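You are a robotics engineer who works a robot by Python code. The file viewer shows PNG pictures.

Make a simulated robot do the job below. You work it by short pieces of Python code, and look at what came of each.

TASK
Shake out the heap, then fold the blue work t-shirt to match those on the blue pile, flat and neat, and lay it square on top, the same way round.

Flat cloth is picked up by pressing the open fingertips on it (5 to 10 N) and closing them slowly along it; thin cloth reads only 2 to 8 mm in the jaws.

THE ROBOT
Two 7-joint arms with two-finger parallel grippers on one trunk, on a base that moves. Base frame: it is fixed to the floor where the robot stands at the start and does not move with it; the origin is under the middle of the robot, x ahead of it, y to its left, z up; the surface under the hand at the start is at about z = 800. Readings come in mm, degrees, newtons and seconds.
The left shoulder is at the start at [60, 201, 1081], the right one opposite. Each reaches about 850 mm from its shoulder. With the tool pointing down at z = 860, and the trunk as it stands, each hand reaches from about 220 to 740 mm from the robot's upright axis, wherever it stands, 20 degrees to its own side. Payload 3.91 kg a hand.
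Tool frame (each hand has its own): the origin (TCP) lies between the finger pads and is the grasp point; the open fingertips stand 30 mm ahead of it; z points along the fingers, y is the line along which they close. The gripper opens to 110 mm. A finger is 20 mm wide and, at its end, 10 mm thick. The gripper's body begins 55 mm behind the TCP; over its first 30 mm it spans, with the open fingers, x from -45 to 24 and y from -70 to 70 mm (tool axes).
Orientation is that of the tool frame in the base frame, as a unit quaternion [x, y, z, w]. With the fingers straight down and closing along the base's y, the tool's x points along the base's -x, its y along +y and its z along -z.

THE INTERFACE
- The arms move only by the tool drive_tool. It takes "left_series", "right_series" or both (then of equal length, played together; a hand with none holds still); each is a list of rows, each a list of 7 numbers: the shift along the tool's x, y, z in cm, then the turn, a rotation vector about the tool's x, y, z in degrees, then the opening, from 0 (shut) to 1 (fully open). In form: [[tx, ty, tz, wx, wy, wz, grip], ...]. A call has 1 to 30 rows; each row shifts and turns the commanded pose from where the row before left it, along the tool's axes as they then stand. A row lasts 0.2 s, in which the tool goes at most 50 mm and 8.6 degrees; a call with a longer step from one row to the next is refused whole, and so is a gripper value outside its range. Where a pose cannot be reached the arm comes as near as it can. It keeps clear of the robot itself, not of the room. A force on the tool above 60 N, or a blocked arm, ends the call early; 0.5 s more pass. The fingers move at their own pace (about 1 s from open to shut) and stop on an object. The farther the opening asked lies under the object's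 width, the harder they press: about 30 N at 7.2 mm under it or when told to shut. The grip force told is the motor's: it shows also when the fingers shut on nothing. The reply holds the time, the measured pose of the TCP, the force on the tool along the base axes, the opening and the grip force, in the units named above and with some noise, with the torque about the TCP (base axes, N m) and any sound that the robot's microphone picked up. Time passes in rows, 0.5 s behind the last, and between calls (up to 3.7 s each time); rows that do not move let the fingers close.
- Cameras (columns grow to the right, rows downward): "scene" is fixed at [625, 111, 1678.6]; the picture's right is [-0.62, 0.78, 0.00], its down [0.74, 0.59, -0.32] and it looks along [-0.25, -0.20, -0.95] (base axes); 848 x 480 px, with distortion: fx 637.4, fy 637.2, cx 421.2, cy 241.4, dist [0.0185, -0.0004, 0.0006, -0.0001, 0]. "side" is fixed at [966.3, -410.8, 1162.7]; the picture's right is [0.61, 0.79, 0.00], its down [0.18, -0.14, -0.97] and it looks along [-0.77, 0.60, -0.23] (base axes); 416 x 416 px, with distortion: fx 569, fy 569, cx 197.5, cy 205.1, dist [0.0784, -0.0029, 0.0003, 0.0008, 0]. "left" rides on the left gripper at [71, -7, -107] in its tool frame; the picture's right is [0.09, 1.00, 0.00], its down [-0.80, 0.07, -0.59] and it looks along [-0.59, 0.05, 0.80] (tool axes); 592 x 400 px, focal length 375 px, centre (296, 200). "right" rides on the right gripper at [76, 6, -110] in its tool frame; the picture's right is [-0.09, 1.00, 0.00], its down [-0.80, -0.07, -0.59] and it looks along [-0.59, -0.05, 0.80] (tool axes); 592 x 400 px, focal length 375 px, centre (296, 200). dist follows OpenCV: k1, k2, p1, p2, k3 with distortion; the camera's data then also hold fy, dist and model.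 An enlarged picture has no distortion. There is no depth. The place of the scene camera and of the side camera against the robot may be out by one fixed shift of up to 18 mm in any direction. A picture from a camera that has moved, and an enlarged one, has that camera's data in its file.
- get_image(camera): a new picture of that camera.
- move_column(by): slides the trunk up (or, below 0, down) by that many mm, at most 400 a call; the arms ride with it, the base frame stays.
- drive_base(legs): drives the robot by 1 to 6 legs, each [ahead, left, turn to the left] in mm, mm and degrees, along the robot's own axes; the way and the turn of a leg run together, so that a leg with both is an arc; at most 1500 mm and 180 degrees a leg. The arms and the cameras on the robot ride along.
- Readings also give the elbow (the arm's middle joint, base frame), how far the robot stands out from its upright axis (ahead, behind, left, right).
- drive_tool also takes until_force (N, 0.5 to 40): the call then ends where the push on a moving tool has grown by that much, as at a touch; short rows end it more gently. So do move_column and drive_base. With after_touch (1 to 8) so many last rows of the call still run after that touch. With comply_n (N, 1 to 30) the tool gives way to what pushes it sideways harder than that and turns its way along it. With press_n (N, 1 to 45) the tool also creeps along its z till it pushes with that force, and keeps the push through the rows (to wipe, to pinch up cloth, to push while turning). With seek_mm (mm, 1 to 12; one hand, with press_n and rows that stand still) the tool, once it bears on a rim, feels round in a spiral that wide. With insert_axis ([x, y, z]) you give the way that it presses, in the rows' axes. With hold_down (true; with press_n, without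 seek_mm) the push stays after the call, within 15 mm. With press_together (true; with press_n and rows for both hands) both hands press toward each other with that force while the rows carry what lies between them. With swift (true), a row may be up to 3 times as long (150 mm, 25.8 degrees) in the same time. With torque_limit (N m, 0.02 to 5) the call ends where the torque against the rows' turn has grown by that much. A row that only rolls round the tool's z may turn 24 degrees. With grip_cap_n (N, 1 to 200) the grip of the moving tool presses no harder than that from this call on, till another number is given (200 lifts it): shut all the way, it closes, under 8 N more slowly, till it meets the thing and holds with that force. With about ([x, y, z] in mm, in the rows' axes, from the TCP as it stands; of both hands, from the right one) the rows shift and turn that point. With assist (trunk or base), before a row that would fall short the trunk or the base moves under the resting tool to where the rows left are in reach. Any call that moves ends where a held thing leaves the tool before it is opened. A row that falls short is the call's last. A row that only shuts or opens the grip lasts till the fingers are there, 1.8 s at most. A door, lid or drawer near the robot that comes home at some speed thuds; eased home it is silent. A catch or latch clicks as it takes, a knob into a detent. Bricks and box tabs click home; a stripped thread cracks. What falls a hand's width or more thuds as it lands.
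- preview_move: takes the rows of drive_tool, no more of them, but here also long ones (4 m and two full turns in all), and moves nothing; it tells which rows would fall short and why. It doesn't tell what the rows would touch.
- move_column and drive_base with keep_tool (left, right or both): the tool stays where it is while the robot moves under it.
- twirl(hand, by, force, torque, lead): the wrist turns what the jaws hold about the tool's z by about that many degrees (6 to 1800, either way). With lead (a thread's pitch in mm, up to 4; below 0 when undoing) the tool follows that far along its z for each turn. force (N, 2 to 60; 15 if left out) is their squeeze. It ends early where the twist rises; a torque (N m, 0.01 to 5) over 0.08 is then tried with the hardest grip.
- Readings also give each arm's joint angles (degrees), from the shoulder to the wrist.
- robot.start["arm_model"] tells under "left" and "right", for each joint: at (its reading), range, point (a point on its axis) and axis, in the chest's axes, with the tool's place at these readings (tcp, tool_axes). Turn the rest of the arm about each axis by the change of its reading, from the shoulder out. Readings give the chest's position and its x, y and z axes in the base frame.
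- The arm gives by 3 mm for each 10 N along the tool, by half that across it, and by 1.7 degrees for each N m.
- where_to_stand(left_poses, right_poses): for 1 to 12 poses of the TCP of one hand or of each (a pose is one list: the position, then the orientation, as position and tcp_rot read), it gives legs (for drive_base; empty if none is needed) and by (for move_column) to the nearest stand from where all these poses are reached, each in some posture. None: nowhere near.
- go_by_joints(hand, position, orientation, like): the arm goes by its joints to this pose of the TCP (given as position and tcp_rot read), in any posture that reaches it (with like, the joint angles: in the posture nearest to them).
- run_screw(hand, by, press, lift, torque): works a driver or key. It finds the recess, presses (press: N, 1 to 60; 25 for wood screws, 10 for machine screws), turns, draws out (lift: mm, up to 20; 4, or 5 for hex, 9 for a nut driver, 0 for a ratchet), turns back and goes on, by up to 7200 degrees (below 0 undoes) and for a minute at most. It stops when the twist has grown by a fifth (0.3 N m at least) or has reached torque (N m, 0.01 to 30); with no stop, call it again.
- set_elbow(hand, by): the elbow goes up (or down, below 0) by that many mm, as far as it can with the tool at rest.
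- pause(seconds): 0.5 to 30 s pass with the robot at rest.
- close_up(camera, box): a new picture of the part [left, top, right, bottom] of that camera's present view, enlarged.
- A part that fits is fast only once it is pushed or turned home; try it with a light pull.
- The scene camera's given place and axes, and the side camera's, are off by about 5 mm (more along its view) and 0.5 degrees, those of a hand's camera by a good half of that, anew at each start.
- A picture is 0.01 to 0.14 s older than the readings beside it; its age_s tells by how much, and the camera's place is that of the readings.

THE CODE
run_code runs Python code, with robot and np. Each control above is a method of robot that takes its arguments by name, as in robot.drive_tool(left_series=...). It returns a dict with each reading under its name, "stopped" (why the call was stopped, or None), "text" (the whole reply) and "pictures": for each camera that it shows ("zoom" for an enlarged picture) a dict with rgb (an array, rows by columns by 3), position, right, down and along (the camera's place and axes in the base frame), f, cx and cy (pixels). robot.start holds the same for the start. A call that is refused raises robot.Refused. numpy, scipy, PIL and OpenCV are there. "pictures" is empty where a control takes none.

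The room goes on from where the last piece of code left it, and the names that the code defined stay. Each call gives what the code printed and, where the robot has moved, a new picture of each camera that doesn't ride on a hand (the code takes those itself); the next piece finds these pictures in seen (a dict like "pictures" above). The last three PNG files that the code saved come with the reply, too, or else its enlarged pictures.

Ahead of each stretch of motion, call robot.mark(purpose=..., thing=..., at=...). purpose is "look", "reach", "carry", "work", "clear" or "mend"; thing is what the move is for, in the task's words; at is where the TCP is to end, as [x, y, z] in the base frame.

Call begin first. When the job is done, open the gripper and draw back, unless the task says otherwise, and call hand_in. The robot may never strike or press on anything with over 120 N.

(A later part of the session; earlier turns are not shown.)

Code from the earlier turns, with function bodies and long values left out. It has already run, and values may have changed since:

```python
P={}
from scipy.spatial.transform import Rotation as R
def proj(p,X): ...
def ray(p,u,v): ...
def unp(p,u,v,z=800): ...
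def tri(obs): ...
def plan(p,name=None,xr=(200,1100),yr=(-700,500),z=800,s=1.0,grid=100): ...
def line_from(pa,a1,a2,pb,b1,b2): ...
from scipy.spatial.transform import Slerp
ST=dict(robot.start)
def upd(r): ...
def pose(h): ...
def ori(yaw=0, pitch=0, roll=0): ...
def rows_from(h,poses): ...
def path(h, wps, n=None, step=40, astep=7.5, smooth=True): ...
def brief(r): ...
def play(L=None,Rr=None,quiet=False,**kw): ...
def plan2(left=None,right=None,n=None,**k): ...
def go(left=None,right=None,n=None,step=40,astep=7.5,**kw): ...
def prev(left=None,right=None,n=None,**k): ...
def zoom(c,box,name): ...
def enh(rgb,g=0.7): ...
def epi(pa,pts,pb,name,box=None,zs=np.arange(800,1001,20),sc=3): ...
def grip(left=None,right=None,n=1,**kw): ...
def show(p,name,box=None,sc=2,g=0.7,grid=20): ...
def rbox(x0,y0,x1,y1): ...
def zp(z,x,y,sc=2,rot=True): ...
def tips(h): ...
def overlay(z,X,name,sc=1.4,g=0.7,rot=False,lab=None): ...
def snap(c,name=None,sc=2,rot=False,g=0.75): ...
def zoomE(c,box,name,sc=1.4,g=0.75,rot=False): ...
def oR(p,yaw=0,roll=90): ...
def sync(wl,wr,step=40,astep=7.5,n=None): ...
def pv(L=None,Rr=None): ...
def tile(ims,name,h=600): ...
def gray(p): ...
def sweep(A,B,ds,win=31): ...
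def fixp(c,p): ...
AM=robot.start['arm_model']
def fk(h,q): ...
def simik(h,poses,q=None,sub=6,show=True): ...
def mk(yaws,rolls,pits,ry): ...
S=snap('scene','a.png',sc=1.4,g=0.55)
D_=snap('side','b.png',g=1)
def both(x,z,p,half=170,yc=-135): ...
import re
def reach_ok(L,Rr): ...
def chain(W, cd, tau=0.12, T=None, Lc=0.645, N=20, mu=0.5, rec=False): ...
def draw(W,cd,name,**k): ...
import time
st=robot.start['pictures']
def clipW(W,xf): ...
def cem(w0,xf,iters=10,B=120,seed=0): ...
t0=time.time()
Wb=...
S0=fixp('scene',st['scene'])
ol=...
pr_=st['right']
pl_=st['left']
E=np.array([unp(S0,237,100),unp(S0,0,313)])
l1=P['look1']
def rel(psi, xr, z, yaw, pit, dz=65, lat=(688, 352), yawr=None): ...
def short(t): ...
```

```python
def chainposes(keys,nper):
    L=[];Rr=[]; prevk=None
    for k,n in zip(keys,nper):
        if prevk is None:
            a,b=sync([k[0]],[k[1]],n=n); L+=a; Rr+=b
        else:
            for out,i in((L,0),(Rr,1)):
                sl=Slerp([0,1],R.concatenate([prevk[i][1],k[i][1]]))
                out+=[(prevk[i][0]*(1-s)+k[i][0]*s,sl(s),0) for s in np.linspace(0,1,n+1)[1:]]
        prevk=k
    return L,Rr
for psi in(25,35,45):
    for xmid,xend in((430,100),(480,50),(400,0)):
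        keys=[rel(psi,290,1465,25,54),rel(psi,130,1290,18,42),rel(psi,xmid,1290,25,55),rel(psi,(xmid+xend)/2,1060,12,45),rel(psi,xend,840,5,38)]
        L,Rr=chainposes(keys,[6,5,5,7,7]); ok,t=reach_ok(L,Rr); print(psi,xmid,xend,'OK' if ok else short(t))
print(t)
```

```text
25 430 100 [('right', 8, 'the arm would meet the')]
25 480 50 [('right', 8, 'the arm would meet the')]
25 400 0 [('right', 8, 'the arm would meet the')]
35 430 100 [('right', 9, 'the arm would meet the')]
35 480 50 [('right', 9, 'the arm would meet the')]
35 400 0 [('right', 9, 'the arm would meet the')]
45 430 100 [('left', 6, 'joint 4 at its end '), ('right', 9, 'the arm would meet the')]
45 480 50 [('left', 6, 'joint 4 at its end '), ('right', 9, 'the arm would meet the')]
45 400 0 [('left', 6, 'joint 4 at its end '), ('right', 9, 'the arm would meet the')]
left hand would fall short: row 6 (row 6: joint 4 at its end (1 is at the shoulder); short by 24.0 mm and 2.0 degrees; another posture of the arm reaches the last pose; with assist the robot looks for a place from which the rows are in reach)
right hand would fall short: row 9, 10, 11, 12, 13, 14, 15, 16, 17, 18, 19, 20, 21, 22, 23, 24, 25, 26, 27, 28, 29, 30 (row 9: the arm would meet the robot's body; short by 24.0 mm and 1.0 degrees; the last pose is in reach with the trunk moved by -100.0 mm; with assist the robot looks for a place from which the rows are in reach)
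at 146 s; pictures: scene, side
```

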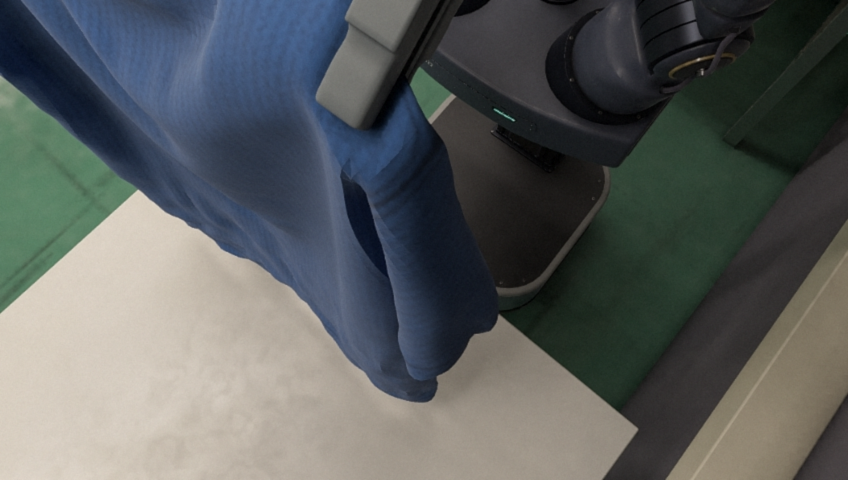

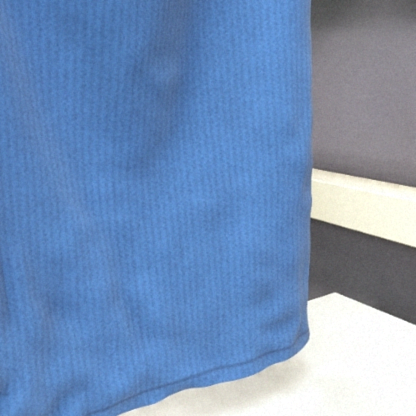

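```python
for psi in(35,45,55):
    xr0={35:310,45:270,55:230}[psi]
    for z,yaw,pit in((1465,32,56),(1300,20,42),(1100,12,35),(840,5,35)):
        out=[]
        for xe in(xr0-300,xr0+300):
            keys=[rel(psi,xr0,1465,32,56),rel(psi,xr0,z,yaw,pit),rel(psi,xe,z,yaw,pit)]
            L,Rr=chainposes(keys,[6,9,15]); ok,t=reach_ok(L,Rr)
            out.append('OK' if ok else [(h[0],int(xr0+(xe-xr0)*(n-16)/15) if n>15 else 'row%d'%n,w[:14]) for h,n,w in short(t)])
        print(psi,z,out)
```

```text
35 1465 [[('r', 30, 'the arm would ')], [('l', 350, 'joint 4 at its'), ('r', 550, 'joint 1 at its')]]
35 1300 [[('r', 310, 'the arm would ')], [('l', 430, 'joint 4 at its'), ('r', 590, 'joint 1 at its')]]
35 1100 [[('r', 'row10', 'the arm would ')], [('l', 470, 'joint 4 at its'), ('r', 'row10', 'the arm would ')]]
35 840 [[('r', 'row8', 'the arm would ')], [('l', 450, 'joint 4 at its'), ('r', 'row8', 'the arm would ')]]
45 1465 [[('r', 30, 'joint 6 at its')], [('l', 290, 'joint 4 at its')]]
45 1300 [[('r', 270, 'the arm would ')], [('l', 370, 'joint 4 at its')]]
45 1100 [[('r', 'row10', 'the arm would ')], [('l', 430, 'joint 4 at its'), ('r', 'row10', 'the arm would ')]]
45 840 [[('r', 'row8', 'the arm would ')], [('l', 410, 'joint 4 at its'), ('r', 'row8', 'the arm would ')]]
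55 1465 [[('r', 10, 'joint 6 at its')], [('l', 230, 'joint 4 at its')]]
55 1300 [[('r', 'row15', 'the arm would ')], [('l', 310, 'joint 4 at its'), ('r', 'row15', 'the arm would ')]]
55 1100 [[('r', 'row9', 'the arm would ')], [('l', 370, 'joint 4 at its'), ('r', 'row9', 'the arm would ')]]
55 840 [[('r', 'row8', 'the arm would ')], [('l', 350, 'joint 4 at its'), ('r', 'row8', 'the arm would ')]]
at 146 s; pictures: scene, side
```

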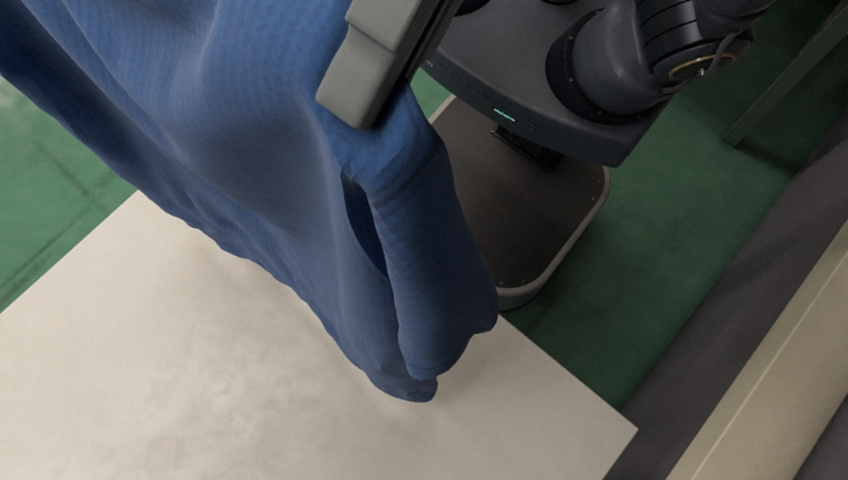

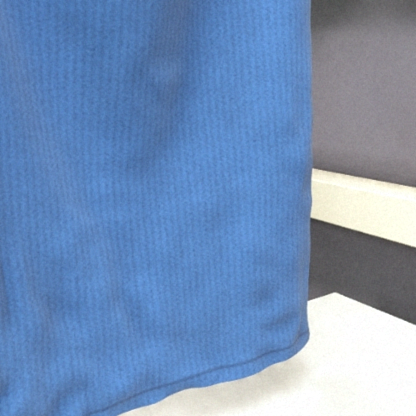

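```python
ax=np.array([*ST['chest position'][:2],0])
def showk(h,poses,ev=2,q=None):
    o=simik(h,poses,sub=3,show=False,q=q)
    for (qq,e),p in list(zip(o,poses))[ev-1::ev]: print(np.round(qq).astype(int),'el',np.round(e-ax).astype(int),'tcp',np.round(p[0]-ax).astype(int))
    return o
keys=[rel(35,310,1465,32,56),rel(35,310,840,5,35)]
L,Rr=chainposes(keys,[6,14]); o=showk('right',Rr)
print()
def relR(psi,cx,cy,z,pit,yaw=0):
    # shirt square to direction -psi in the robot frame, centre at (cx,cy)
    Q=R.from_euler('z',-psi,degrees=True); c=ax+[cx,cy,z]
    return [(c+Q.apply([0,s*168,0]),Q*oR(pit,yaw,-90*s),0) for s in(1,-1)]
keys=[relR(10,470,-200,1440,53),relR(25,520,-170,1420,56,10),relR(35,560,0,1400,56,25),rel(35,310,1465,32,56),rel(35,310,840,5,35)]
L,Rr=chainposes(keys,[6,4,4,4,10]); o=showk('right',Rr); print(reach_ok(L,Rr))
```

```text
[  98  -47   69   52 -141  -76   86] el [  94  -50 1381] tcp [ 498  -76 1461]
[  92  -57   68   55 -140  -74   96] el [  68    1 1351] tcp [ 477   17 1430]
[  90  -66   69   51 -139  -76  107] el [  58   41 1316] tcp [ 456  111 1400]
[  84  -74   71   69 -137  -69  108] el [  28   69 1280] tcp [ 456  111 1311]
[  82  -81   75   80 -133  -63  111] el [  13   91 1243] tcp [ 456  111 1221]
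[  81  -88   81   88 -129  -59  115] el [   8  109 1204] tcp [ 456  111 1132]
[  82  -96   87   92 -124  -55  120] el [  10  123 1164] tcp [ 456  111 1043]
[  83 -103   95   92 -119  -52  126] el [  20  132 1122] tcp [456 111 954]
[  86 -111  101   88 -114  -49  133] el [  36  136 1077] tcp [456 111 864]
[  90 -119  105   81 -111  -48  141] el [  57  133 1031] tcp [456 111 775]

[ 104  -34   66   52 -143  -77   73] el [ 105 -124 1406] tcp [ 493 -235 1474]
[  98  -31   58   60 -146  -74   67] el [  83 -140 1412] tcp [ 467 -300 1457]
[  94  -27   50   65 -147  -71   62] el [  71 -158 1416] tcp [ 441 -365 1440]
[  92  -32   48   71 -145  -67   64] el [  66 -130 1411] tcp [ 445 -344 1430]
[  91  -37   48   76 -144  -63   66] el [  63 -102 1404] tcp [ 449 -322 1420]
[  88  -46   51   79 -142  -63   72] el [  50  -53 1384] tcp [ 456 -230 1410]
[  87  -54   55   79 -139  -64   80] el [  42  -13 1360] tcp [ 464 -138 1400]
[  86  -62   60   70 -136  -70   92] el [  40   26 1330] tcp [ 460  -14 1400]
[  91  -68   65   51 -134  -78  106] el [  63   49 1308] tcp [ 456  111 1400]
[  84  -79   68   74 -131  -69  107] el [  26   88 1252] tcp [ 456  111 1275]
[  82  -90   75   86 -125  -62  112] el [  12  113 1194] tcp [ 456  111 1150]
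[  82 -101   85   92 -118  -57  119] el [  13  129 1135] tcp [ 456  111 1025]
[  84 -111   95   90 -111  -54  128] el [  27  135 1074] tcp [456 111 900]
[  89 -122  102   81 -107  -51  140] el [  53  130 1013] tcp [456 111 775]
(False, "right hand would fall short: row 20, 21, 22, 23, 24, 25, 26, 27, 28 (row 20: the arm would meet the robot's body; short by 5.0 mm and 0.0 degrees; another posture of the arm reaches the last pose; with assist the robot looks for a place from which the rows are in reach)")
at 146 s; pictures: scene, side
```

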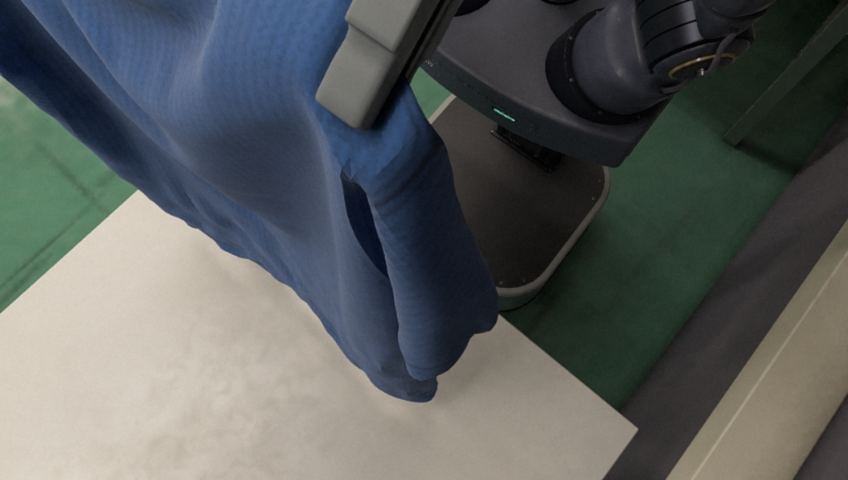

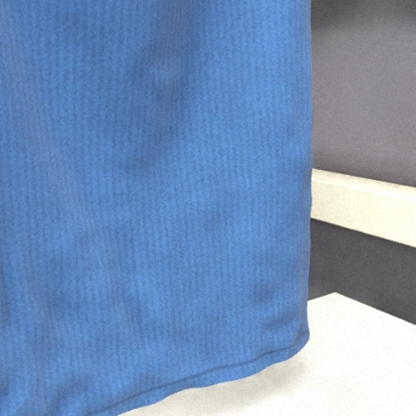

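```python
def swivel(h,q,sgn,steps=200,stop_top=False):
    q=np.array(q,float); p0,r0=fk(h,q)[:2]; out=[q.copy()]; nprev=None
    for i in range(steps):
        p,r,pts,axs=fk(h,q); J=np.vstack([np.cross(axs,p-pts).T/300,axs.T]); n=np.linalg.svd(J)[2][-1]
        if nprev is None:
            dz=fk(h,q+n)[2][3][2]-pts[3][2]; n=n*np.sign(dz)*sgn
        elif n@nprev<0: n=-n
        nprev=n; q=q+n*3
        for it in range(2):
            p,r,pts,axs=fk(h,q); e=np.r_[(p0-p)/300,(r0*r.inv()).as_rotvec()]; J=np.vstack([np.cross(axs,p-pts).T/300,axs.T]); q=q+np.degrees(np.linalg.pinv(J)@e)
        if stop_top and fk(h,q)[2][3][2]<fk(h,out[-1])[2][3][2]: break
        out.append(q.copy())
    return out
for yaw in(32,):
    keys=[rel(35,310,1465,yaw,56)]; L,Rr=chainposes(keys,[6]); q1=simik('right',Rr,show=False)[-1][0]
    sw=swivel('right',q1,1,40)
    for q in sw[::4]: print(np.round(q).astype(int),np.round(fk('right',q)[2][3]-ax))
    qt=swivel('right',q1,1,60,True)[-1]; print('top',np.round(qt))
    for z,y2,p2 in((840,5,35),(840,20,45)):
        keys=[rel(35,310,1465,yaw,56),rel(35,310,z,y2,p2)]; L,Rr=chainposes(keys,[1,14]); showk('right',Rr[1:],q=qt); print()
```

```text
[  90  -66   69   51 -139  -76  107] [  58.   41. 1316.]
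[  89  -63   76   51 -147  -74  110] [  52.   27. 1330.]
[  88  -59   83   51 -155  -72  114] [  49.   12. 1343.]
[  88  -56   90   51 -163  -71  117] [  48.   -4. 1354.]
[  88  -53   97   51 -171  -70  121] [  50.  -19. 1365.]
[  89  -50  105   51 -179  -70  125] [  54.  -35. 1375.]
[  90  -47  113   51 -187  -70  128] [  60.  -50. 1383.]
[  92  -44  120   51 -195  -71  132] [  67.  -65. 1390.]
[  95  -41  129   51 -202  -72  135] [  77.  -78. 1395.]
[  98  -39  137   51 -209  -73  138] [  87.  -91. 1399.]
[ 101  -38  146   51 -216  -75  140] [  98. -102. 1401.]
top [ 107.  -36.  159.   51. -225.  -77.  144.]
[ 105  -35  157   69 -226  -70  157] el [ 110 -122 1405] tcp [ 456  111 1311]
[ 105  -37  156   80 -227  -63  170] el [ 113 -107 1401] tcp [ 456  111 1221]
[ 106  -43  155   88 -227  -56  181] el [ 123  -76 1388] tcp [ 456  111 1132]
[ 108  -52  154   92 -226  -49  191] el [ 140  -35 1363] tcp [ 456  111 1043]
[ 110  -62  154   92 -225  -42  199] el [ 162    9 1324] tcp [456 111 954]
[ 113  -74  155   88 -223  -38  206] el [ 188   47 1270] tcp [456 111 864]
[ 117  -86  156   81 -221  -35  210] el [ 214   72 1204] tcp [456 111 775]

[ 105  -34  157   71 -228  -68  157] el [ 107 -128 1407] tcp [ 456  111 1311]
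[ 104  -36  155   84 -231  -59  170] el [ 107 -115 1404] tcp [ 456  111 1221]
[ 104  -42  154   93 -233  -50  182] el [ 114  -83 1392] tcp [ 456  111 1132]
[ 104  -51  152   98 -236  -41  195] el [ 125  -35 1367] tcp [ 456  111 1043]
[ 105  -63  150   99 -239  -33  208] el [ 136   21 1323] tcp [456 111 954]
[ 105  -77  148   96 -240  -26  219] el [ 146   71 1260] tcp [456 111 864]
[ 107  -91  148   89 -240  -23  227] el [ 158  104 1186] tcp [456 111 775]
at 146 s; pictures: none, as the robot has not moved
```

```python
from scipy.optimize import least_squares, minimize
def ik(h,p,r,q0,w=0.002):
    q0=np.array(q0,float); lim=np.array(AM[h]['range'])
    def f(q):
        a,b=fk(h,q)[:2]; return np.r_[(a-p)/3,(r*b.inv()).as_rotvec(degrees=True),w*(q-q0)]
    s=least_squares(f,np.clip(q0,lim[:,0]+1,lim[:,1]-1),bounds=(lim[:,0],lim[:,1])); return s.x,np.abs(s.fun[:6]).max()
qs=np.array(ST['right_joint angles'],float); pS,rS=pose('right'); pLf=pose('left')[0]
qe,e=ik('right',pS,rS,[20,15,-10,40,20,80,-90]); print(np.round(qe),e,fk('right',qe)[2][3]-ax)
def pathinfo(Q,n=9):
    out=[]
    for a,b in zip(Q[:-1],Q[1:]):
        for s in np.linspace(0,1,n)[1:]:
            p,r=fk('right',a+(b-a)*s)[:2]; out.append((p,r))
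    return out
def cost(x):
    Q=[qs,x[:7],x[7:]]; o=pathinfo(Q,6)
    d=np.array([np.linalg.norm(p-pLf) for p,r in o]); dev=np.array([np.linalg.norm(p-pS-[0,40,0]) for p,r in o]); an=np.array([np.degrees((r*rS.inv()).magnitude()) for p,r in o])
    pe,re_=o[-1]
    return np.r_[np.maximum(0,d-325)/3,dev/25,an/25,np.maximum(0,pS[2]-15-np.array([p[2] for p,r in o]))/5,(pe-pS-[0,12,0])/3,(re_*rS.inv()).as_rotvec(degrees=True)/3,np.maximum(0,12-x[8]),np.maximum(0,x[7]-60)/2]
s=least_squares(cost,np.r_[(qs+qe)/2+[0,0,0,35,0,0,0],qe]); qm,qe2=s.x[:7],s.x[7:]
print(np.round(qm),np.round(qe2))
for p,r in pathinfo([qs,qm,qe2]): print(np.round(p),round(np.linalg.norm(p-pLf)),np.round(r.apply([0,0,1]),2),np.round(r.apply([1,0,0]),2))
```

```text
[-40.  18.  -8.  40. -36.  81. -75.] 0.0003615896843703833 [ 137.52234999 -249.93161281 1405.81708908]
[108.   7. 132. 101. -42. -21. -59.] [ -6.  18.  52.  49. -66.  82. -62.]
[ 530. -282. 1490.] 315 [ 0.81  0.33 -0.49] [ 0.34 -0.94 -0.07]
[ 535. -266. 1501.] 300 [ 0.78  0.57 -0.28] [ 0.57 -0.82 -0.08]
[ 533. -259. 1517.] 294 [ 0.73  0.69 -0.03] [ 0.69 -0.73 -0.06]
[ 528. -261. 1531.] 297 [0.69 0.7  0.2 ] [ 0.72 -0.69 -0.04]
[ 523. -268. 1535.] 304 [0.68 0.64 0.37] [ 0.7  -0.71 -0.05]
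[ 516. -270. 1525.] 305 [0.7  0.56 0.45] [ 0.66 -0.75 -0.1 ]
[ 504. -263. 1503.] 296 [0.74 0.5  0.44] [ 0.61 -0.77 -0.15]
[ 483. -243. 1472.] 278 [0.78 0.51 0.38] [ 0.6  -0.79 -0.17]
[ 495. -251. 1489.] 284 [0.82 0.49 0.29] [ 0.54 -0.83 -0.15]
[ 507. -261. 1500.] 294 [0.87 0.45 0.2 ] [ 0.48 -0.86 -0.15]
[ 520. -272. 1505.] 306 [0.91 0.4  0.09] [ 0.41 -0.9  -0.15]
[ 532. -282. 1504.] 316 [ 0.94  0.34 -0.03] [ 0.33 -0.93 -0.14]
[ 539. -289. 1500.] 323 [ 0.95  0.27 -0.16] [ 0.25 -0.96 -0.13]
[ 541. -292. 1494.] 326 [ 0.94  0.19 -0.29] [ 0.17 -0.98 -0.1 ]
[ 533. -291. 1490.] 325 [ 0.9   0.1  -0.42] [ 0.08 -0.99 -0.06]
[ 514. -288. 1489.] 321 [ 0.85  0.   -0.52] [ 0. -1. -0.]
at 146 s; pictures: none, as the robot has not moved
```

```python
def cost(x):
    Q=[qs,x[:7],x[7:]]; o=pathinfo(Q,6)
    d=np.array([np.linalg.norm(p-pLf) for p,r in o]); dev=np.array([np.linalg.norm(p-pS-[0,55,0]) for p,r in o]); an=np.array([np.degrees((r*rS.inv()).magnitude()) for p,r in o])
    pe,re_=o[-1]
    return np.r_[np.maximum(0,d-300)/3,dev/25,an/25,np.maximum(0,pS[2]-15-np.array([p[2] for p,r in o]))/5,(pe-pS-[0,40,0])/3,(re_*oR(56,12).inv()).as_rotvec(degrees=True)/3,np.maximum(0,12-x[8]),(x[9]-10)/15]
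s=least_squares(cost,np.r_[qm,qe2]); qm,qe2=s.x[:7],s.x[7:]
print(np.round(qm),np.round(qe2),fk('right',qm)[2][3]-ax,fk('right',qe2)[2][3]-ax)
print([(round(np.linalg.norm(p-pLf)),round(p[2])) for p,r in pathinfo([qs,qm,qe2])])
for psi,x0,x1 in((35,310,100),(45,270,0)):
    keys=[rel(psi,x0,1465,32,56),rel(psi,x1,840,5,35)]; L,Rr=chainposes(keys,[6,14]); showk('right',Rr,q=qe2,ev=3); showk('left',L,ev=3); print()
```

```text
[113.   4. 140. 101. -34. -21. -65.] [-20.  13.  25.  53. -45.  69. -73.] [  49.00784706 -337.58156181 1389.95748078] [ 128.82495418 -290.5500991  1399.13945047]
[(309, 1487), (289, 1498), (279, 1516), (282, 1532), (287, 1536), (287, 1527), (276, 1505), (255, 1473), (266, 1488), (278, 1496), (289, 1498), (297, 1495), (301, 1490), (301, 1485), (298, 1484), (293, 1490)]
[-38  22  22  55 -62  84 -46] el [ 157 -236 1402] tcp [ 487  -30 1445]
[-53  36  21  51 -71  88 -30] el [ 177 -146 1392] tcp [ 456  111 1400]
[-53  37  20  74 -69  85  -4] el [ 179 -142 1391] tcp [ 419  136 1266]
[-56  45  19  86 -68  81  19] el [ 194  -96 1372] tcp [ 382  162 1132]
[-59  60  17  88 -68  76  38] el [ 211  -24 1325] tcp [345 188 998]
[-61  78  16  82 -67  71  51] el [ 218   47 1245] tcp [308 214 864]
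[-18  17  -6  42 -21  69 -91] el [ 155  283 1394] tcp [ 583  275 1445]
[   4   29   -2   26   -4   68 -109] el [ 224  313 1354] tcp [ 649  386 1400]
[  17   17    2   63    7   48 -126] el [ 156  340 1373] tcp [ 612  412 1266]
[  31   18    6   80   20   39 -151] el [ 151  364 1363] tcp [ 575  437 1132]
[  45   27   11   88   28   34 -174] el [ 170  407 1325] tcp [538 463 998]
[  55   42   13   86   28   31 -191] el [ 190  461 1253] tcp [501 489 864]

[-38  19  22  57 -64  86 -43] el [ 147 -246 1404] tcp [ 479  -56 1445]
[-52  31  20  58 -73  95 -23] el [ 165 -173 1400] tcp [ 440   58 1400]
[-54  34  21  78 -69  93   4] el [ 171 -154 1396] tcp [ 399   99 1266]
[-57  45  20  87 -65  89  27] el [ 190  -94 1373] tcp [ 358  140 1132]
[-60  62  19  86 -63  84  46] el [ 206  -13 1320] tcp [317 181 998]
[-64  81  18  76 -61  78  57] el [ 206   63 1232] tcp [276 222 864]
[-20  21  -3  39 -20  69 -91] el [ 173  271 1391] tcp [ 597  230 1445]
[  -2   36    3   19   -6   71 -110] el [ 257  288 1341] tcp [ 677  296 1400]
[  14   21    8   61    5   50 -127] el [ 177  337 1367] tcp [ 636  336 1266]
[  30   21   12   79   17   42 -152] el [ 165  368 1355] tcp [ 596  377 1132]
[  44   30   16   86   22   37 -174] el [ 180  412 1316] tcp [555 418 998]
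[  54   44   17   83   20   36 -190] el [ 199  463 1244] tcp [514 459 864]
at 146 s; pictures: none, as the robot has not moved
```

```python
def gbj(h,q):
    p,r=fk(h,q)[:2]
    res=upd(robot.go_by_joints(hand=h,position=[float(x) for x in p],orientation=[float(x) for x in r.as_quat()],like=[float(x) for x in q])); brief(res); return res
robot.mark(purpose='carry',thing='blue work t-shirt (right arm into its posture for laying it out)',at=fk('right',qe2)[0].tolist())
r=gbj('right',qm)
qn=np.array(ST['right_joint angles']); print(np.round(qn-qm))
print([(round(np.linalg.norm(p-pLf)),round(p[2])) for p,r in pathinfo([qn,qe2])])
```

```text
Traceback (most recent call last):
  File "code86", line 6, in <module>
    r=gbj('right',qm)
  File "code86", line 4, in gbj
    res=upd(robot.go_by_joints(hand=h,position=[float(x) for x in p],orientation=[float(x) for x in r.as_quat()],like=[float(x) for x in q])); brief(res); return res
            ~~~~~~~~~~~~~~~~~~^^^^^^^^^^^^^^^^^^^^^^^^^^^^^^^^^^^^^^^^^^^^^^^^^^^^^^^^^^^^^^^^^^^^^^^^^^^^^^^^^^^^^^^^^^^^^^^^^^^^^^^^^^^^^^
Refused: it found no way there; nothing moved
at 146 s; pictures: scene, side
```

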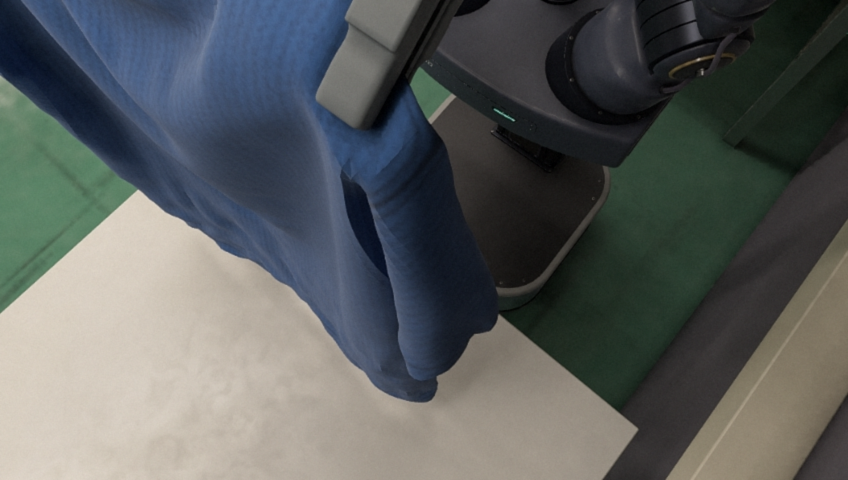

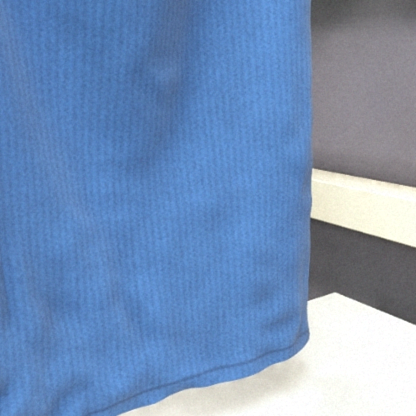

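```python
def cost(x):
    Q=[qs,x[:7],x[7:]]; o=pathinfo(Q,6)
    d=np.array([np.linalg.norm(p-pLf) for p,r in o]); dev=np.array([np.linalg.norm(p-pS-[0,55,0]) for p,r in o]); an=np.array([np.degrees((r*rS.inv()).magnitude()) for p,r in o])
    pe,re_=o[-1]
    return np.r_[np.maximum(0,d-300)/3,dev/25,an/25,np.maximum(0,pS[2]-5-np.array([p[2] for p,r in o]))/5,(pe-pS-[0,40,0])/3,(re_*oR(56,12).inv()).as_rotvec(degrees=True)/3,np.maximum(0,12-x[8]),(x[9]-10)/15,np.maximum(0,x[2]-100),np.maximum(0,x[0]-95)]
s=least_squares(cost,np.r_[qm,qe2]); qm,qe2=s.x[:7],s.x[7:]
print(np.round(qm),np.round(qe2),fk('right',qm)[2][3]-ax,fk('right',qe2)[2][3]-ax)
print([(round(np.linalg.norm(p-pLf)),round(p[2])) for p,r in pathinfo([qs,qm,qe2])])
print([np.round(p).tolist() for p,r in pathinfo([qs,qm,qe2])][1::2])
```

```text
[ 80.   2. 100.  99. -48. -31. -46.] [-14.  13.  34.  54. -50.  70. -70.] [  60.33071801 -326.01497245 1394.93366862] [ 133.26205677 -296.56296337 1396.37888246]
[(309, 1500), (290, 1516), (281, 1533), (281, 1547), (284, 1551), (285, 1542), (277, 1517), (260, 1480), (268, 1495), (279, 1505), (290, 1509), (298, 1509), (302, 1505), (302, 1499), (298, 1493), (293, 1489)]
[[510.0, -256.0, 1516.0], [493.0, -241.0, 1547.0], [490.0, -246.0, 1542.0], [491.0, -225.0, 1480.0], [522.0, -246.0, 1505.0], [542.0, -263.0, 1509.0], [543.0, -267.0, 1499.0], [514.0, -260.0, 1489.0]]
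at 146 s; pictures: none, as the robot has not moved
```

```python
try:
    r=gbj('right',qm); qn=np.array(ST['right_joint angles']); print(np.round(qn-qm))
    print([(round(np.linalg.norm(p-pLf)),round(p[2])) for p,r in pathinfo([qn,qe2])])
except robot.Refused as e: print('refused',e)
```

```text
refused it found no way there; nothing moved
at 146 s; pictures: scene, side
```

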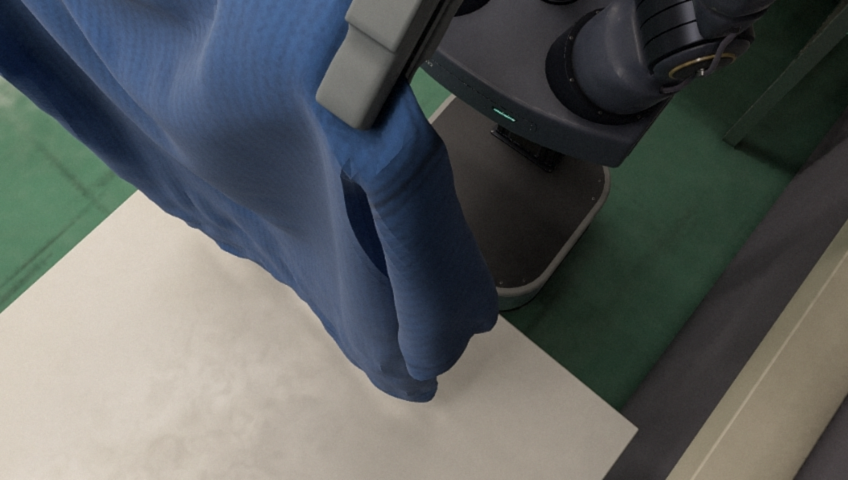

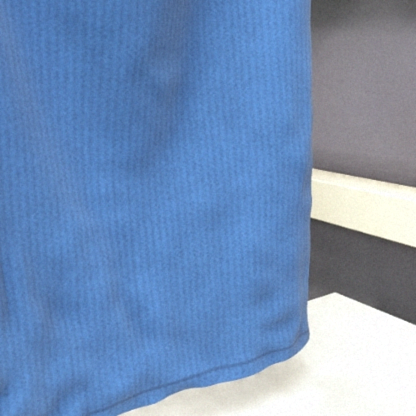

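```python
for f in(0.5,0.25,0.1):
    try:
        r=gbj('right',qs+(qm-qs)*f); print('ok',f); break
    except robot.Refused as e: print(f,'refused',e)
```

```text
0.5 refused it found no way there; nothing moved
t 147.5 stop=None
 left p=[ 514.    31.7 1490.7] z=[ 0.8  0.  -0.6] y=[ 0.6 -0.   0.8] F=[0.6, -0.4, -0.3] gap=2.5 j=[-40, 17, -6, 41, -38, 81, -74] el=[132.0, 119.0, 1407.0]
 right p=[ 509.2 -256.6 1516.3] z=[ 0.78  0.54 -0.3 ] y=[-0.28 -0.12 -0.95] F=[-0.4, 0.2, -1.5] gap=2.5 j=[104, -29, 78, 55, -114, -71, 48] el=[95.0, -286.0, 1414.0]
ok 0.25
at 148 s; pictures: scene, side
```

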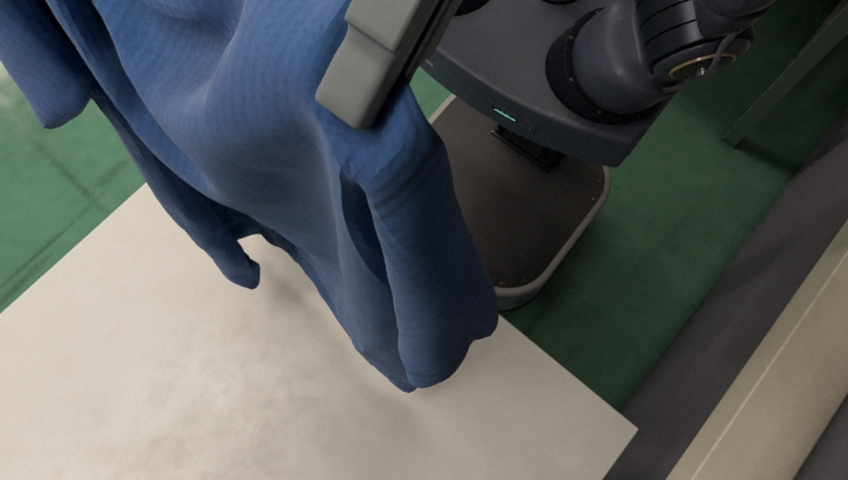

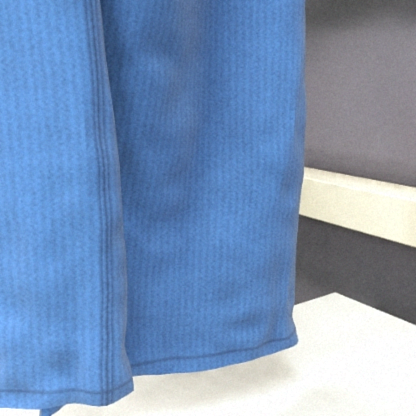

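```python
def qat(f): return qs+(qm-qs)*f if f<=1 else qm+(qe2-qm)*(f-1)
fcur=0.25
for it in range(8):
    for f in np.arange(min(2,(1 if fcur<0.99 else 2)),fcur+0.06,-0.125):
        try:
            r=gbj('right',qat(f)); fcur=f; print('ok',f,np.round(np.array(ST['right_joint angles'])-qat(f))); break
        except robot.Refused as e: pass
    else: print('stuck at',fcur); break
    if fcur>1.99 or r['stopped'] or np.abs(np.array(ST['right_joint angles'])-qat(fcur)).max()>15: break
```

```text
t 153.3 stop=None
 left p=[ 514.1   31.6 1490.7] z=[ 0.8  0.  -0.6] y=[ 0.6 -0.   0.8] F=[0.5, 0.0, -0.4] gap=2.5 j=[-40, 17, -6, 41, -38, 81, -74] el=[132.0, 119.0, 1407.0]
 right p=[ 493.8 -242.1 1548. ] z=[0.66 0.74 0.15] y=[ 0.09  0.11 -0.99] F=[-0.3, 0.4, -1.7] gap=2.5 j=[96, -19, 85, 69, -92, -58, 17] el=[66.0, -340.0, 1419.0]
ok 0.5 [-0. -1. -2.  0.  1. -1. -0.]
t 156.0 stop=None
 left p=[ 514.    31.4 1490.8] z=[ 0.8  0.  -0.6] y=[ 0.6 -0.   0.8] F=[0.5, -0.2, -0.5] gap=2.5 j=[-40, 17, -6, 41, -38, 81, -74] el=[132.0, 119.0, 1407.0]
 right p=[ 488.5 -244.4 1551.8] z=[0.62 0.71 0.33] y=[ 0.21  0.25 -0.94] F=[-0.5, 0.3, -1.6] gap=2.5 j=[91, -14, 88, 77, -82, -51, 1] el=[56.0, -371.0, 1417.0]
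ok 0.625 [-1. -1. -2.  0.  1. -1. -0.]
t 157.7 stop=None
 left p=[ 514.1   31.5 1490.7] z=[ 0.8  0.  -0.6] y=[ 0.6 -0.   0.8] F=[0.4, -0.2, -0.3] gap=2.5 j=[-40, 17, -6, 41, -38, 81, -74] el=[132.0, 119.0, 1407.0]
 right p=[ 491.9 -242.4 1518.4] z=[0.66 0.58 0.48] y=[ 0.26  0.42 -0.87] F=[-0.5, 0.5, -1.4] gap=2.5 j=[80, -6, 90, 92, -59, -40, -28] el=[48.0, -415.0, 1409.0]
ok 0.875 [-4. -3. -7.  0.  1. -3.  3.]
t 159.2 stop=None
 left p=[ 514.1   31.2 1490.8] z=[ 0.8   0.01 -0.6 ] y=[ 0.6  -0.01  0.8 ] F=[0.6, 0.1, -0.4] gap=2.5 j=[-40, 17, -6, 41, -38, 81, -74] el=[133.0, 119.0, 1406.0]
 right p=[ 490.1 -226.4 1480. ] z=[0.7  0.55 0.44] y=[ 0.21  0.43 -0.88] F=[-0.2, 0.4, -1.3] gap=2.5 j=[74, 5, 98, 99, -47, -29, -51] el=[63.0, -475.0, 1388.0]
ok 1.0 [-5.  3. -2.  0.  1.  3. -5.]
t 162.9 stop=None
 left p=[ 514.2   31.4 1490.7] z=[ 0.8   0.01 -0.6 ] y=[ 0.6  -0.01  0.8 ] F=[0.5, -0.2, -0.4] gap=2.5 j=[-40, 17, -6, 41, -38, 81, -73] el=[132.0, 120.0, 1407.0]
 right p=[ 513.3 -260.9 1489.5] z=[ 0.87  0.14 -0.47] y=[-0.46 -0.1  -0.88] F=[-0.3, 0.6, -1.2] gap=2.5 j=[-14, 13, 34, 55, -50, 69, -70] el=[127.0, -430.0, 1398.0]
ok 2.0 [ 0. -0.  0.  0.  0. -0. -0.]
at 163 s; pictures: scene, side
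```

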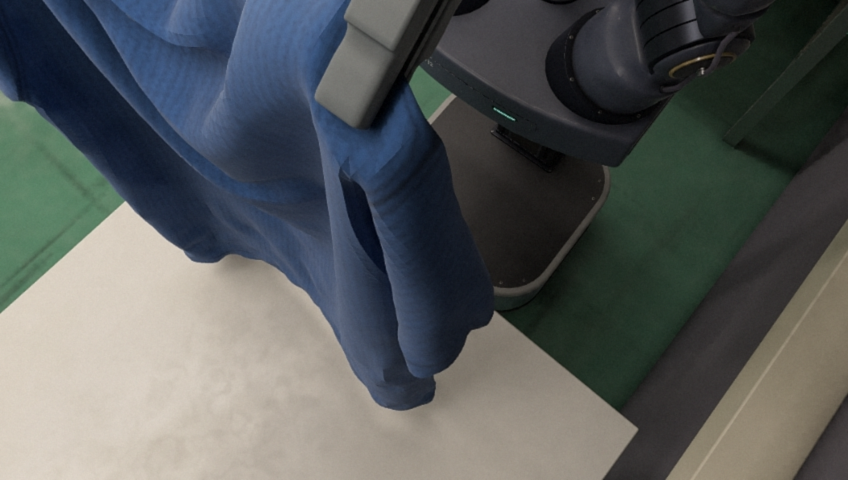

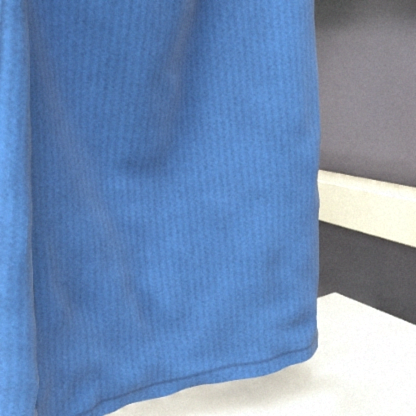

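```python
def rel(psi,xr,z,yaw,pit,dz=65,lat=(691,349),yawr=None,pitr=None):
    Q=R.from_euler('z',-psi,degrees=True); ax=np.array([*ST['chest position'][:2],0]); out=[]
    for la,ro,yw,pt in((lat[0],-90,yaw,pit),(lat[1],90,yaw if yawr is None else yawr,pit if pitr is None else pitr)):
        out.append((ax+Q.apply([xr,la,z-dz]),Q*oR(pt,yw,ro),0))
    return out
for psi in(25,35,45,60):
    xr0={25:340,35:310,45:270,60:190}[psi]
    for z,yaw,pit in((1465,32,56),(1300,22,42),(1100,15,35),(840,15,35)):
        out=[]
        for xe in(xr0-450,xr0+300):
            keys=[rel(psi,xr0,1465,32,56),rel(psi,xr0,z,yaw,pit),rel(psi,xe,z,yaw,pit)]
            L,Rr=chainposes(keys,[6,9,15]); ok,t=reach_ok(L,Rr)
            out.append('OK' if ok else [(h[0],int(xr0+(xe-xr0)*(n-16)/15) if n>15 else 'row%d'%n,w[:14]) for h,n,w in short(t)])
        print(psi,z,out)
```

```text
25 1465 [[('r', 70, 'the arm would ')], [('l', 400, 'joint 4 at its'), ('r', 520, 'joint 4 at its')]]
25 1300 [[('r', -50, 'the arm would ')], [('l', 460, 'joint 4 at its'), ('r', 620, 'joint 4 at its')]]
25 1100 [[('l', 100, 'the arm would '), ('r', 100, 'the arm would ')], [('l', 520, 'joint 4 at its')]]
25 840 [[('r', 190, 'the arm would ')], [('l', 520, 'joint 4 at its')]]
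35 1465 [[('r', 40, 'joint 4, 6 at ')], [('l', 350, 'joint 4 at its'), ('r', 590, 'joint 4 at its')]]
35 1300 [[('r', -50, 'the arm would ')], [('l', 430, 'joint 4 at its')]]
35 1100 ['OK', [('l', 490, 'joint 4 at its')]]
35 840 [[('r', 160, 'the arm would ')], [('l', 470, 'joint 4 at its')]]
45 1465 [[('r', 30, 'joint 6 at its')], [('l', 290, 'joint 4 at its')]]
45 1300 [[('r', -60, 'the arm would ')], [('l', 370, 'joint 4 at its')]]
45 1100 [[('l', -30, 'the arm would '), ('r', 0, 'the arm would ')], [('l', 430, 'joint 4 at its')]]
45 840 [[('r', 90, 'the arm would ')], [('l', 430, 'joint 4 at its')]]
60 1465 [[('l', -170, 'joint 4 at its'), ('r', -20, 'joint 6 at its')], [('l', 190, 'joint 4 at its')]]
60 1300 [[('r', -80, 'joint 6 at its')], [('l', 290, 'joint 4 at its')]]
60 1100 [[('r', -80, 'the arm would ')], [('l', 350, 'joint 4 at its')]]
60 840 [[('r', 40, 'the arm would ')], [('l', 350, 'joint 4 at its')]]
at 165 s; pictures: scene, side
```

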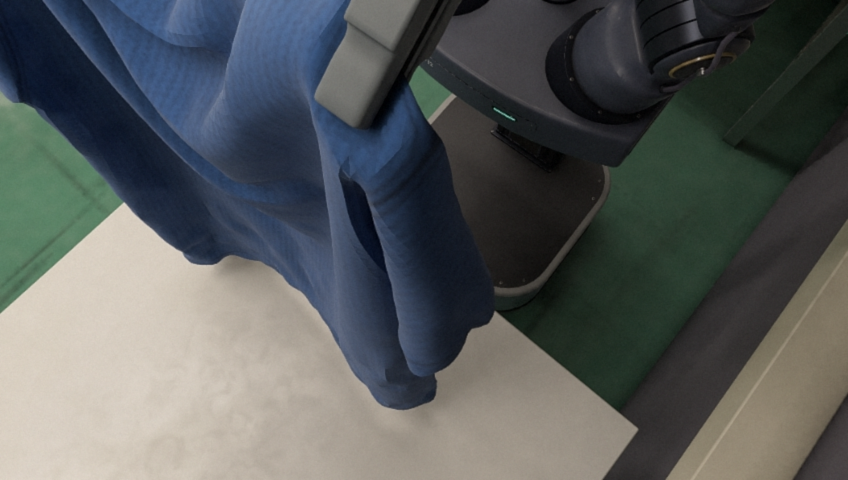

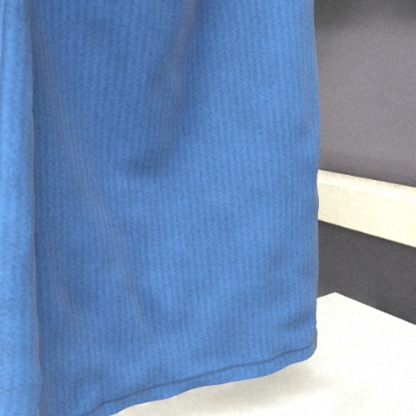

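```python
def leg_to(x,y,hd,frm=None):
    x0,y0,h0=frm if frm is not None else basepose(); th=np.radians(hd-h0)
    v=R.from_euler('z',-(np.radians(h0)+th/2)).apply([x-x0,y-y0,0])[:2]*(1 if abs(th)<1e-3 else (th/2)/np.sin(th/2))
    return [float(v[0]),float(v[1]),float(hd-h0)]
def basepose():
    c=ST['chest position']; a=ST['chest axes'][0]; return c[0],c[1],np.degrees(np.arctan2(a[1],a[0]))
print(ST['trunk travel left (down, up)'],basepose())
robot.mark(purpose='carry',thing='blue work t-shirt (to the long side of the table)',at=[1240,-190,1465])
r=upd(robot.move_column(by=float(min(62,ST['trunk travel left (down, up)'][1])))); print(r['stopped'],ST['chest position'])
lg=leg_to(60,-815,35); print(lg)
r=upd(robot.drive_base(legs=[lg])); brief(r); print(basepose(),ST['robot x, y, heading'],ST['chest position'])
```

```text
[-525.0, 65.0] (-3.0, -132.0, np.float64(-0.06875490241335828))
None [-3.0, -131.9, 1143.2]
[-147.21283744868416, -681.0973883680349, 35.06875490241336]
t 171.0 stop=None
 left p=[ 388.2 -376.  1552.5] z=[ 0.65  0.47 -0.6 ] y=[0.49 0.34 0.8 ] F=[0.4, 0.3, -0.5] gap=2.5 j=[-41, 17, -8, 41, -37, 81, -74] el=[26.0, -528.0, 1469.0]
 right p=[ 555.6 -615.2 1551.8] z=[ 0.63  0.62 -0.47] y=[-0.32 -0.35 -0.88] F=[-0.8, 0.2, -1.5] gap=2.5 j=[-14, 13, 34, 55, -50, 69, -70] el=[339.0, -976.0, 1459.0]
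(60.2, -808.6, np.float64(35.23328787674195)) [58.6, -808.5, 35.1] [60.2, -808.6, 1143.1]
at 171 s; pictures: scene, side
```

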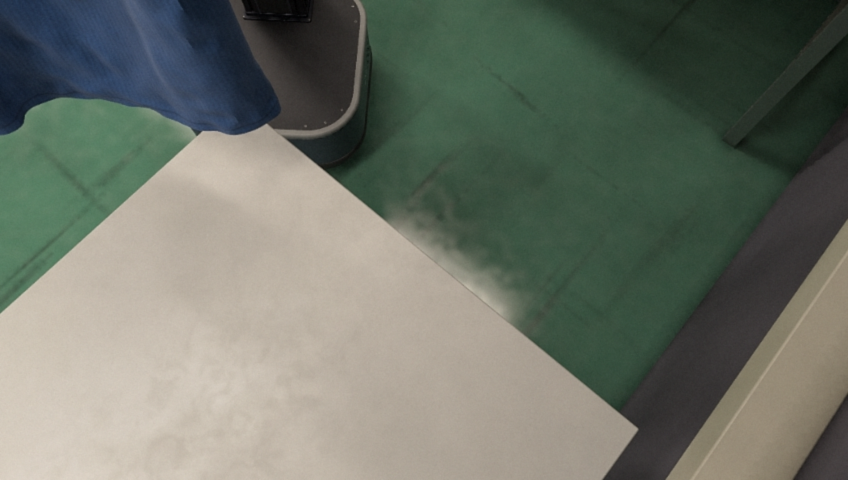

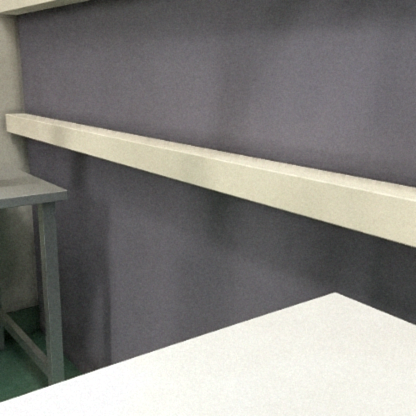

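```python
def hands(X,yc,z,yaw,pit,half=171,yawr=None,pitr=None):
    return [(np.array([X,yc+half,z],float),oR(pit,yaw,-90),0),(np.array([X,yc-half,z],float),oR(pit if pitr is None else pitr,yaw if yawr is None else yawr,90),0)]
bx,by,_=basepose()
keys=[hands(bx+305,by+518,1490,30,58,yawr=22),hands(bx+5,by+518,1150,15,38)]
L,Rr=chainposes(keys,[10,14]); ok,t=reach_ok(L,Rr); print(t)
if ok:
    play(L[:10],Rr[:10])
    lg=leg_to(930,-712,35); print(lg)
    r=upd(robot.drive_base(legs=[lg])); brief(r); print(basepose())
```

```text
every row is in reach
t 177.5 stop=None
 left p=[ 364.9 -118.8 1490.1] z=[ 0.73  0.42 -0.53] y=[0.46 0.26 0.85] F=[0.5, -0.2, -0.4] gap=2.5 j=[4, 35, -1, 10, -2, 76, -112] el=[86.0, -412.0, 1400.0]
 right p=[ 366.1 -460.2 1489.1] z=[ 0.79  0.32 -0.53] y=[-0.49 -0.2  -0.85] F=[-0.5, 0.9, -1.5] gap=2.5 j=[-57, 42, 24, 39, -82, 99, -30] el=[272.0, -791.0, 1443.0]
[766.6105238265949, -422.2908261194479, -0.22530256272526827]
t 182.7 stop=None
 left p=[1229.9  -25.3 1489.9] z=[ 0.73  0.42 -0.53] y=[0.46 0.26 0.85] F=[0.5, -0.3, -0.3] gap=2.5 j=[4, 35, -1, 10, -2, 76, -112] el=[950.0, -318.0, 1400.0]
 right p=[1230.6 -367.1 1489.1] z=[ 0.79  0.32 -0.53] y=[-0.49 -0.2  -0.85] F=[-0.6, 0.9, -1.5] gap=2.5 j=[-57, 42, 24, 39, -82, 99, -30] el=[1136.0, -698.0, 1444.0]
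(924.1, -713.7, np.float64(35.16334891561863))
at 183 s; pictures: scene, side
```

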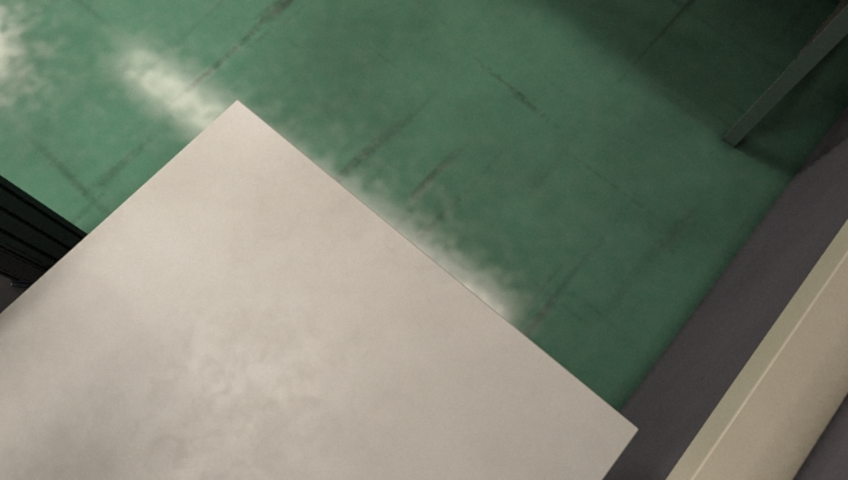

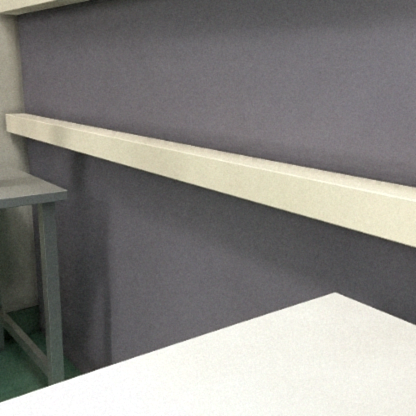

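```python
def handpics(name='c.png',h=800,g=0.6):
    pl=snap('left'); pr=snap('right')
    tile([np.rot90(enh(pl['rgb'],g),1),np.rot90(enh(pr['rgb'],g),-1)],name,h=h); return pl,pr
pl,pr=handpics()
```

```text
at 186 s; pictures: c.png
```

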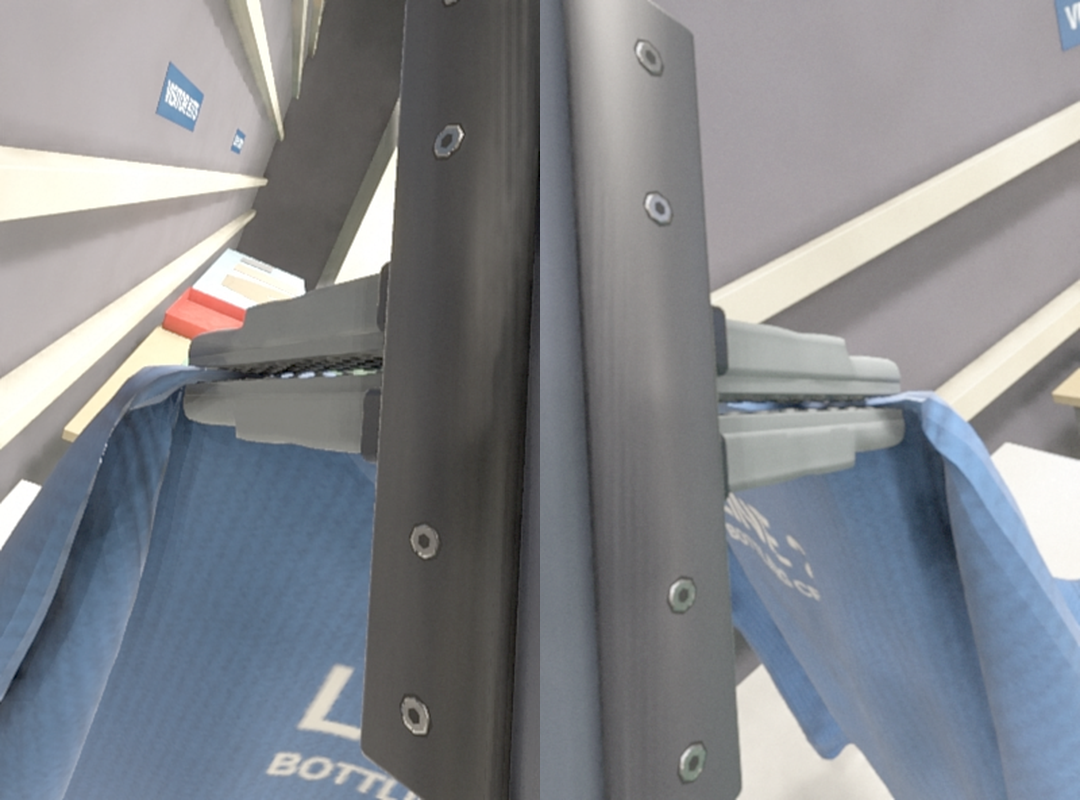

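```python
yc=-196
keys=[hands(1195,yc,1450,26,52,yawr=20),hands(1070,yc,1320,18,42,yawr=15),hands(935,yc,1165,14,36,yawr=10)]
L,Rr=sync([k[0] for k in keys],[k[1] for k in keys],step=30); ok,t=reach_ok(L,Rr); print(len(L),t)
if ok:
    robot.mark(purpose='work',thing='blue work t-shirt (lay it out flat, print down)',at=[935,yc,1165])
    play(L,Rr); pl,pr=handpics()
```

```text
15 every row is in reach
t 192.0 stop=None
 left p=[ 935.8  -25.7 1165.6] z=[ 0.57  0.14 -0.81] y=[0.78 0.2  0.59] F=[0.2, 0.1, 0.0] gap=2.5 j=[105, 37, 91, 80, -30, 65, -139] el=[652.0, -321.0, 1329.0]
 right p=[ 934.5 -367.8 1165.8] z=[ 0.58  0.1  -0.81] y=[-0.8  -0.14 -0.58] F=[-0.7, 0.2, -1.1] gap=2.5 j=[-74, 64, 26, 60, -53, 101, 33] el=[1030.0, -615.0, 1383.0]
at 193 s; pictures: scene, side, c.png
```

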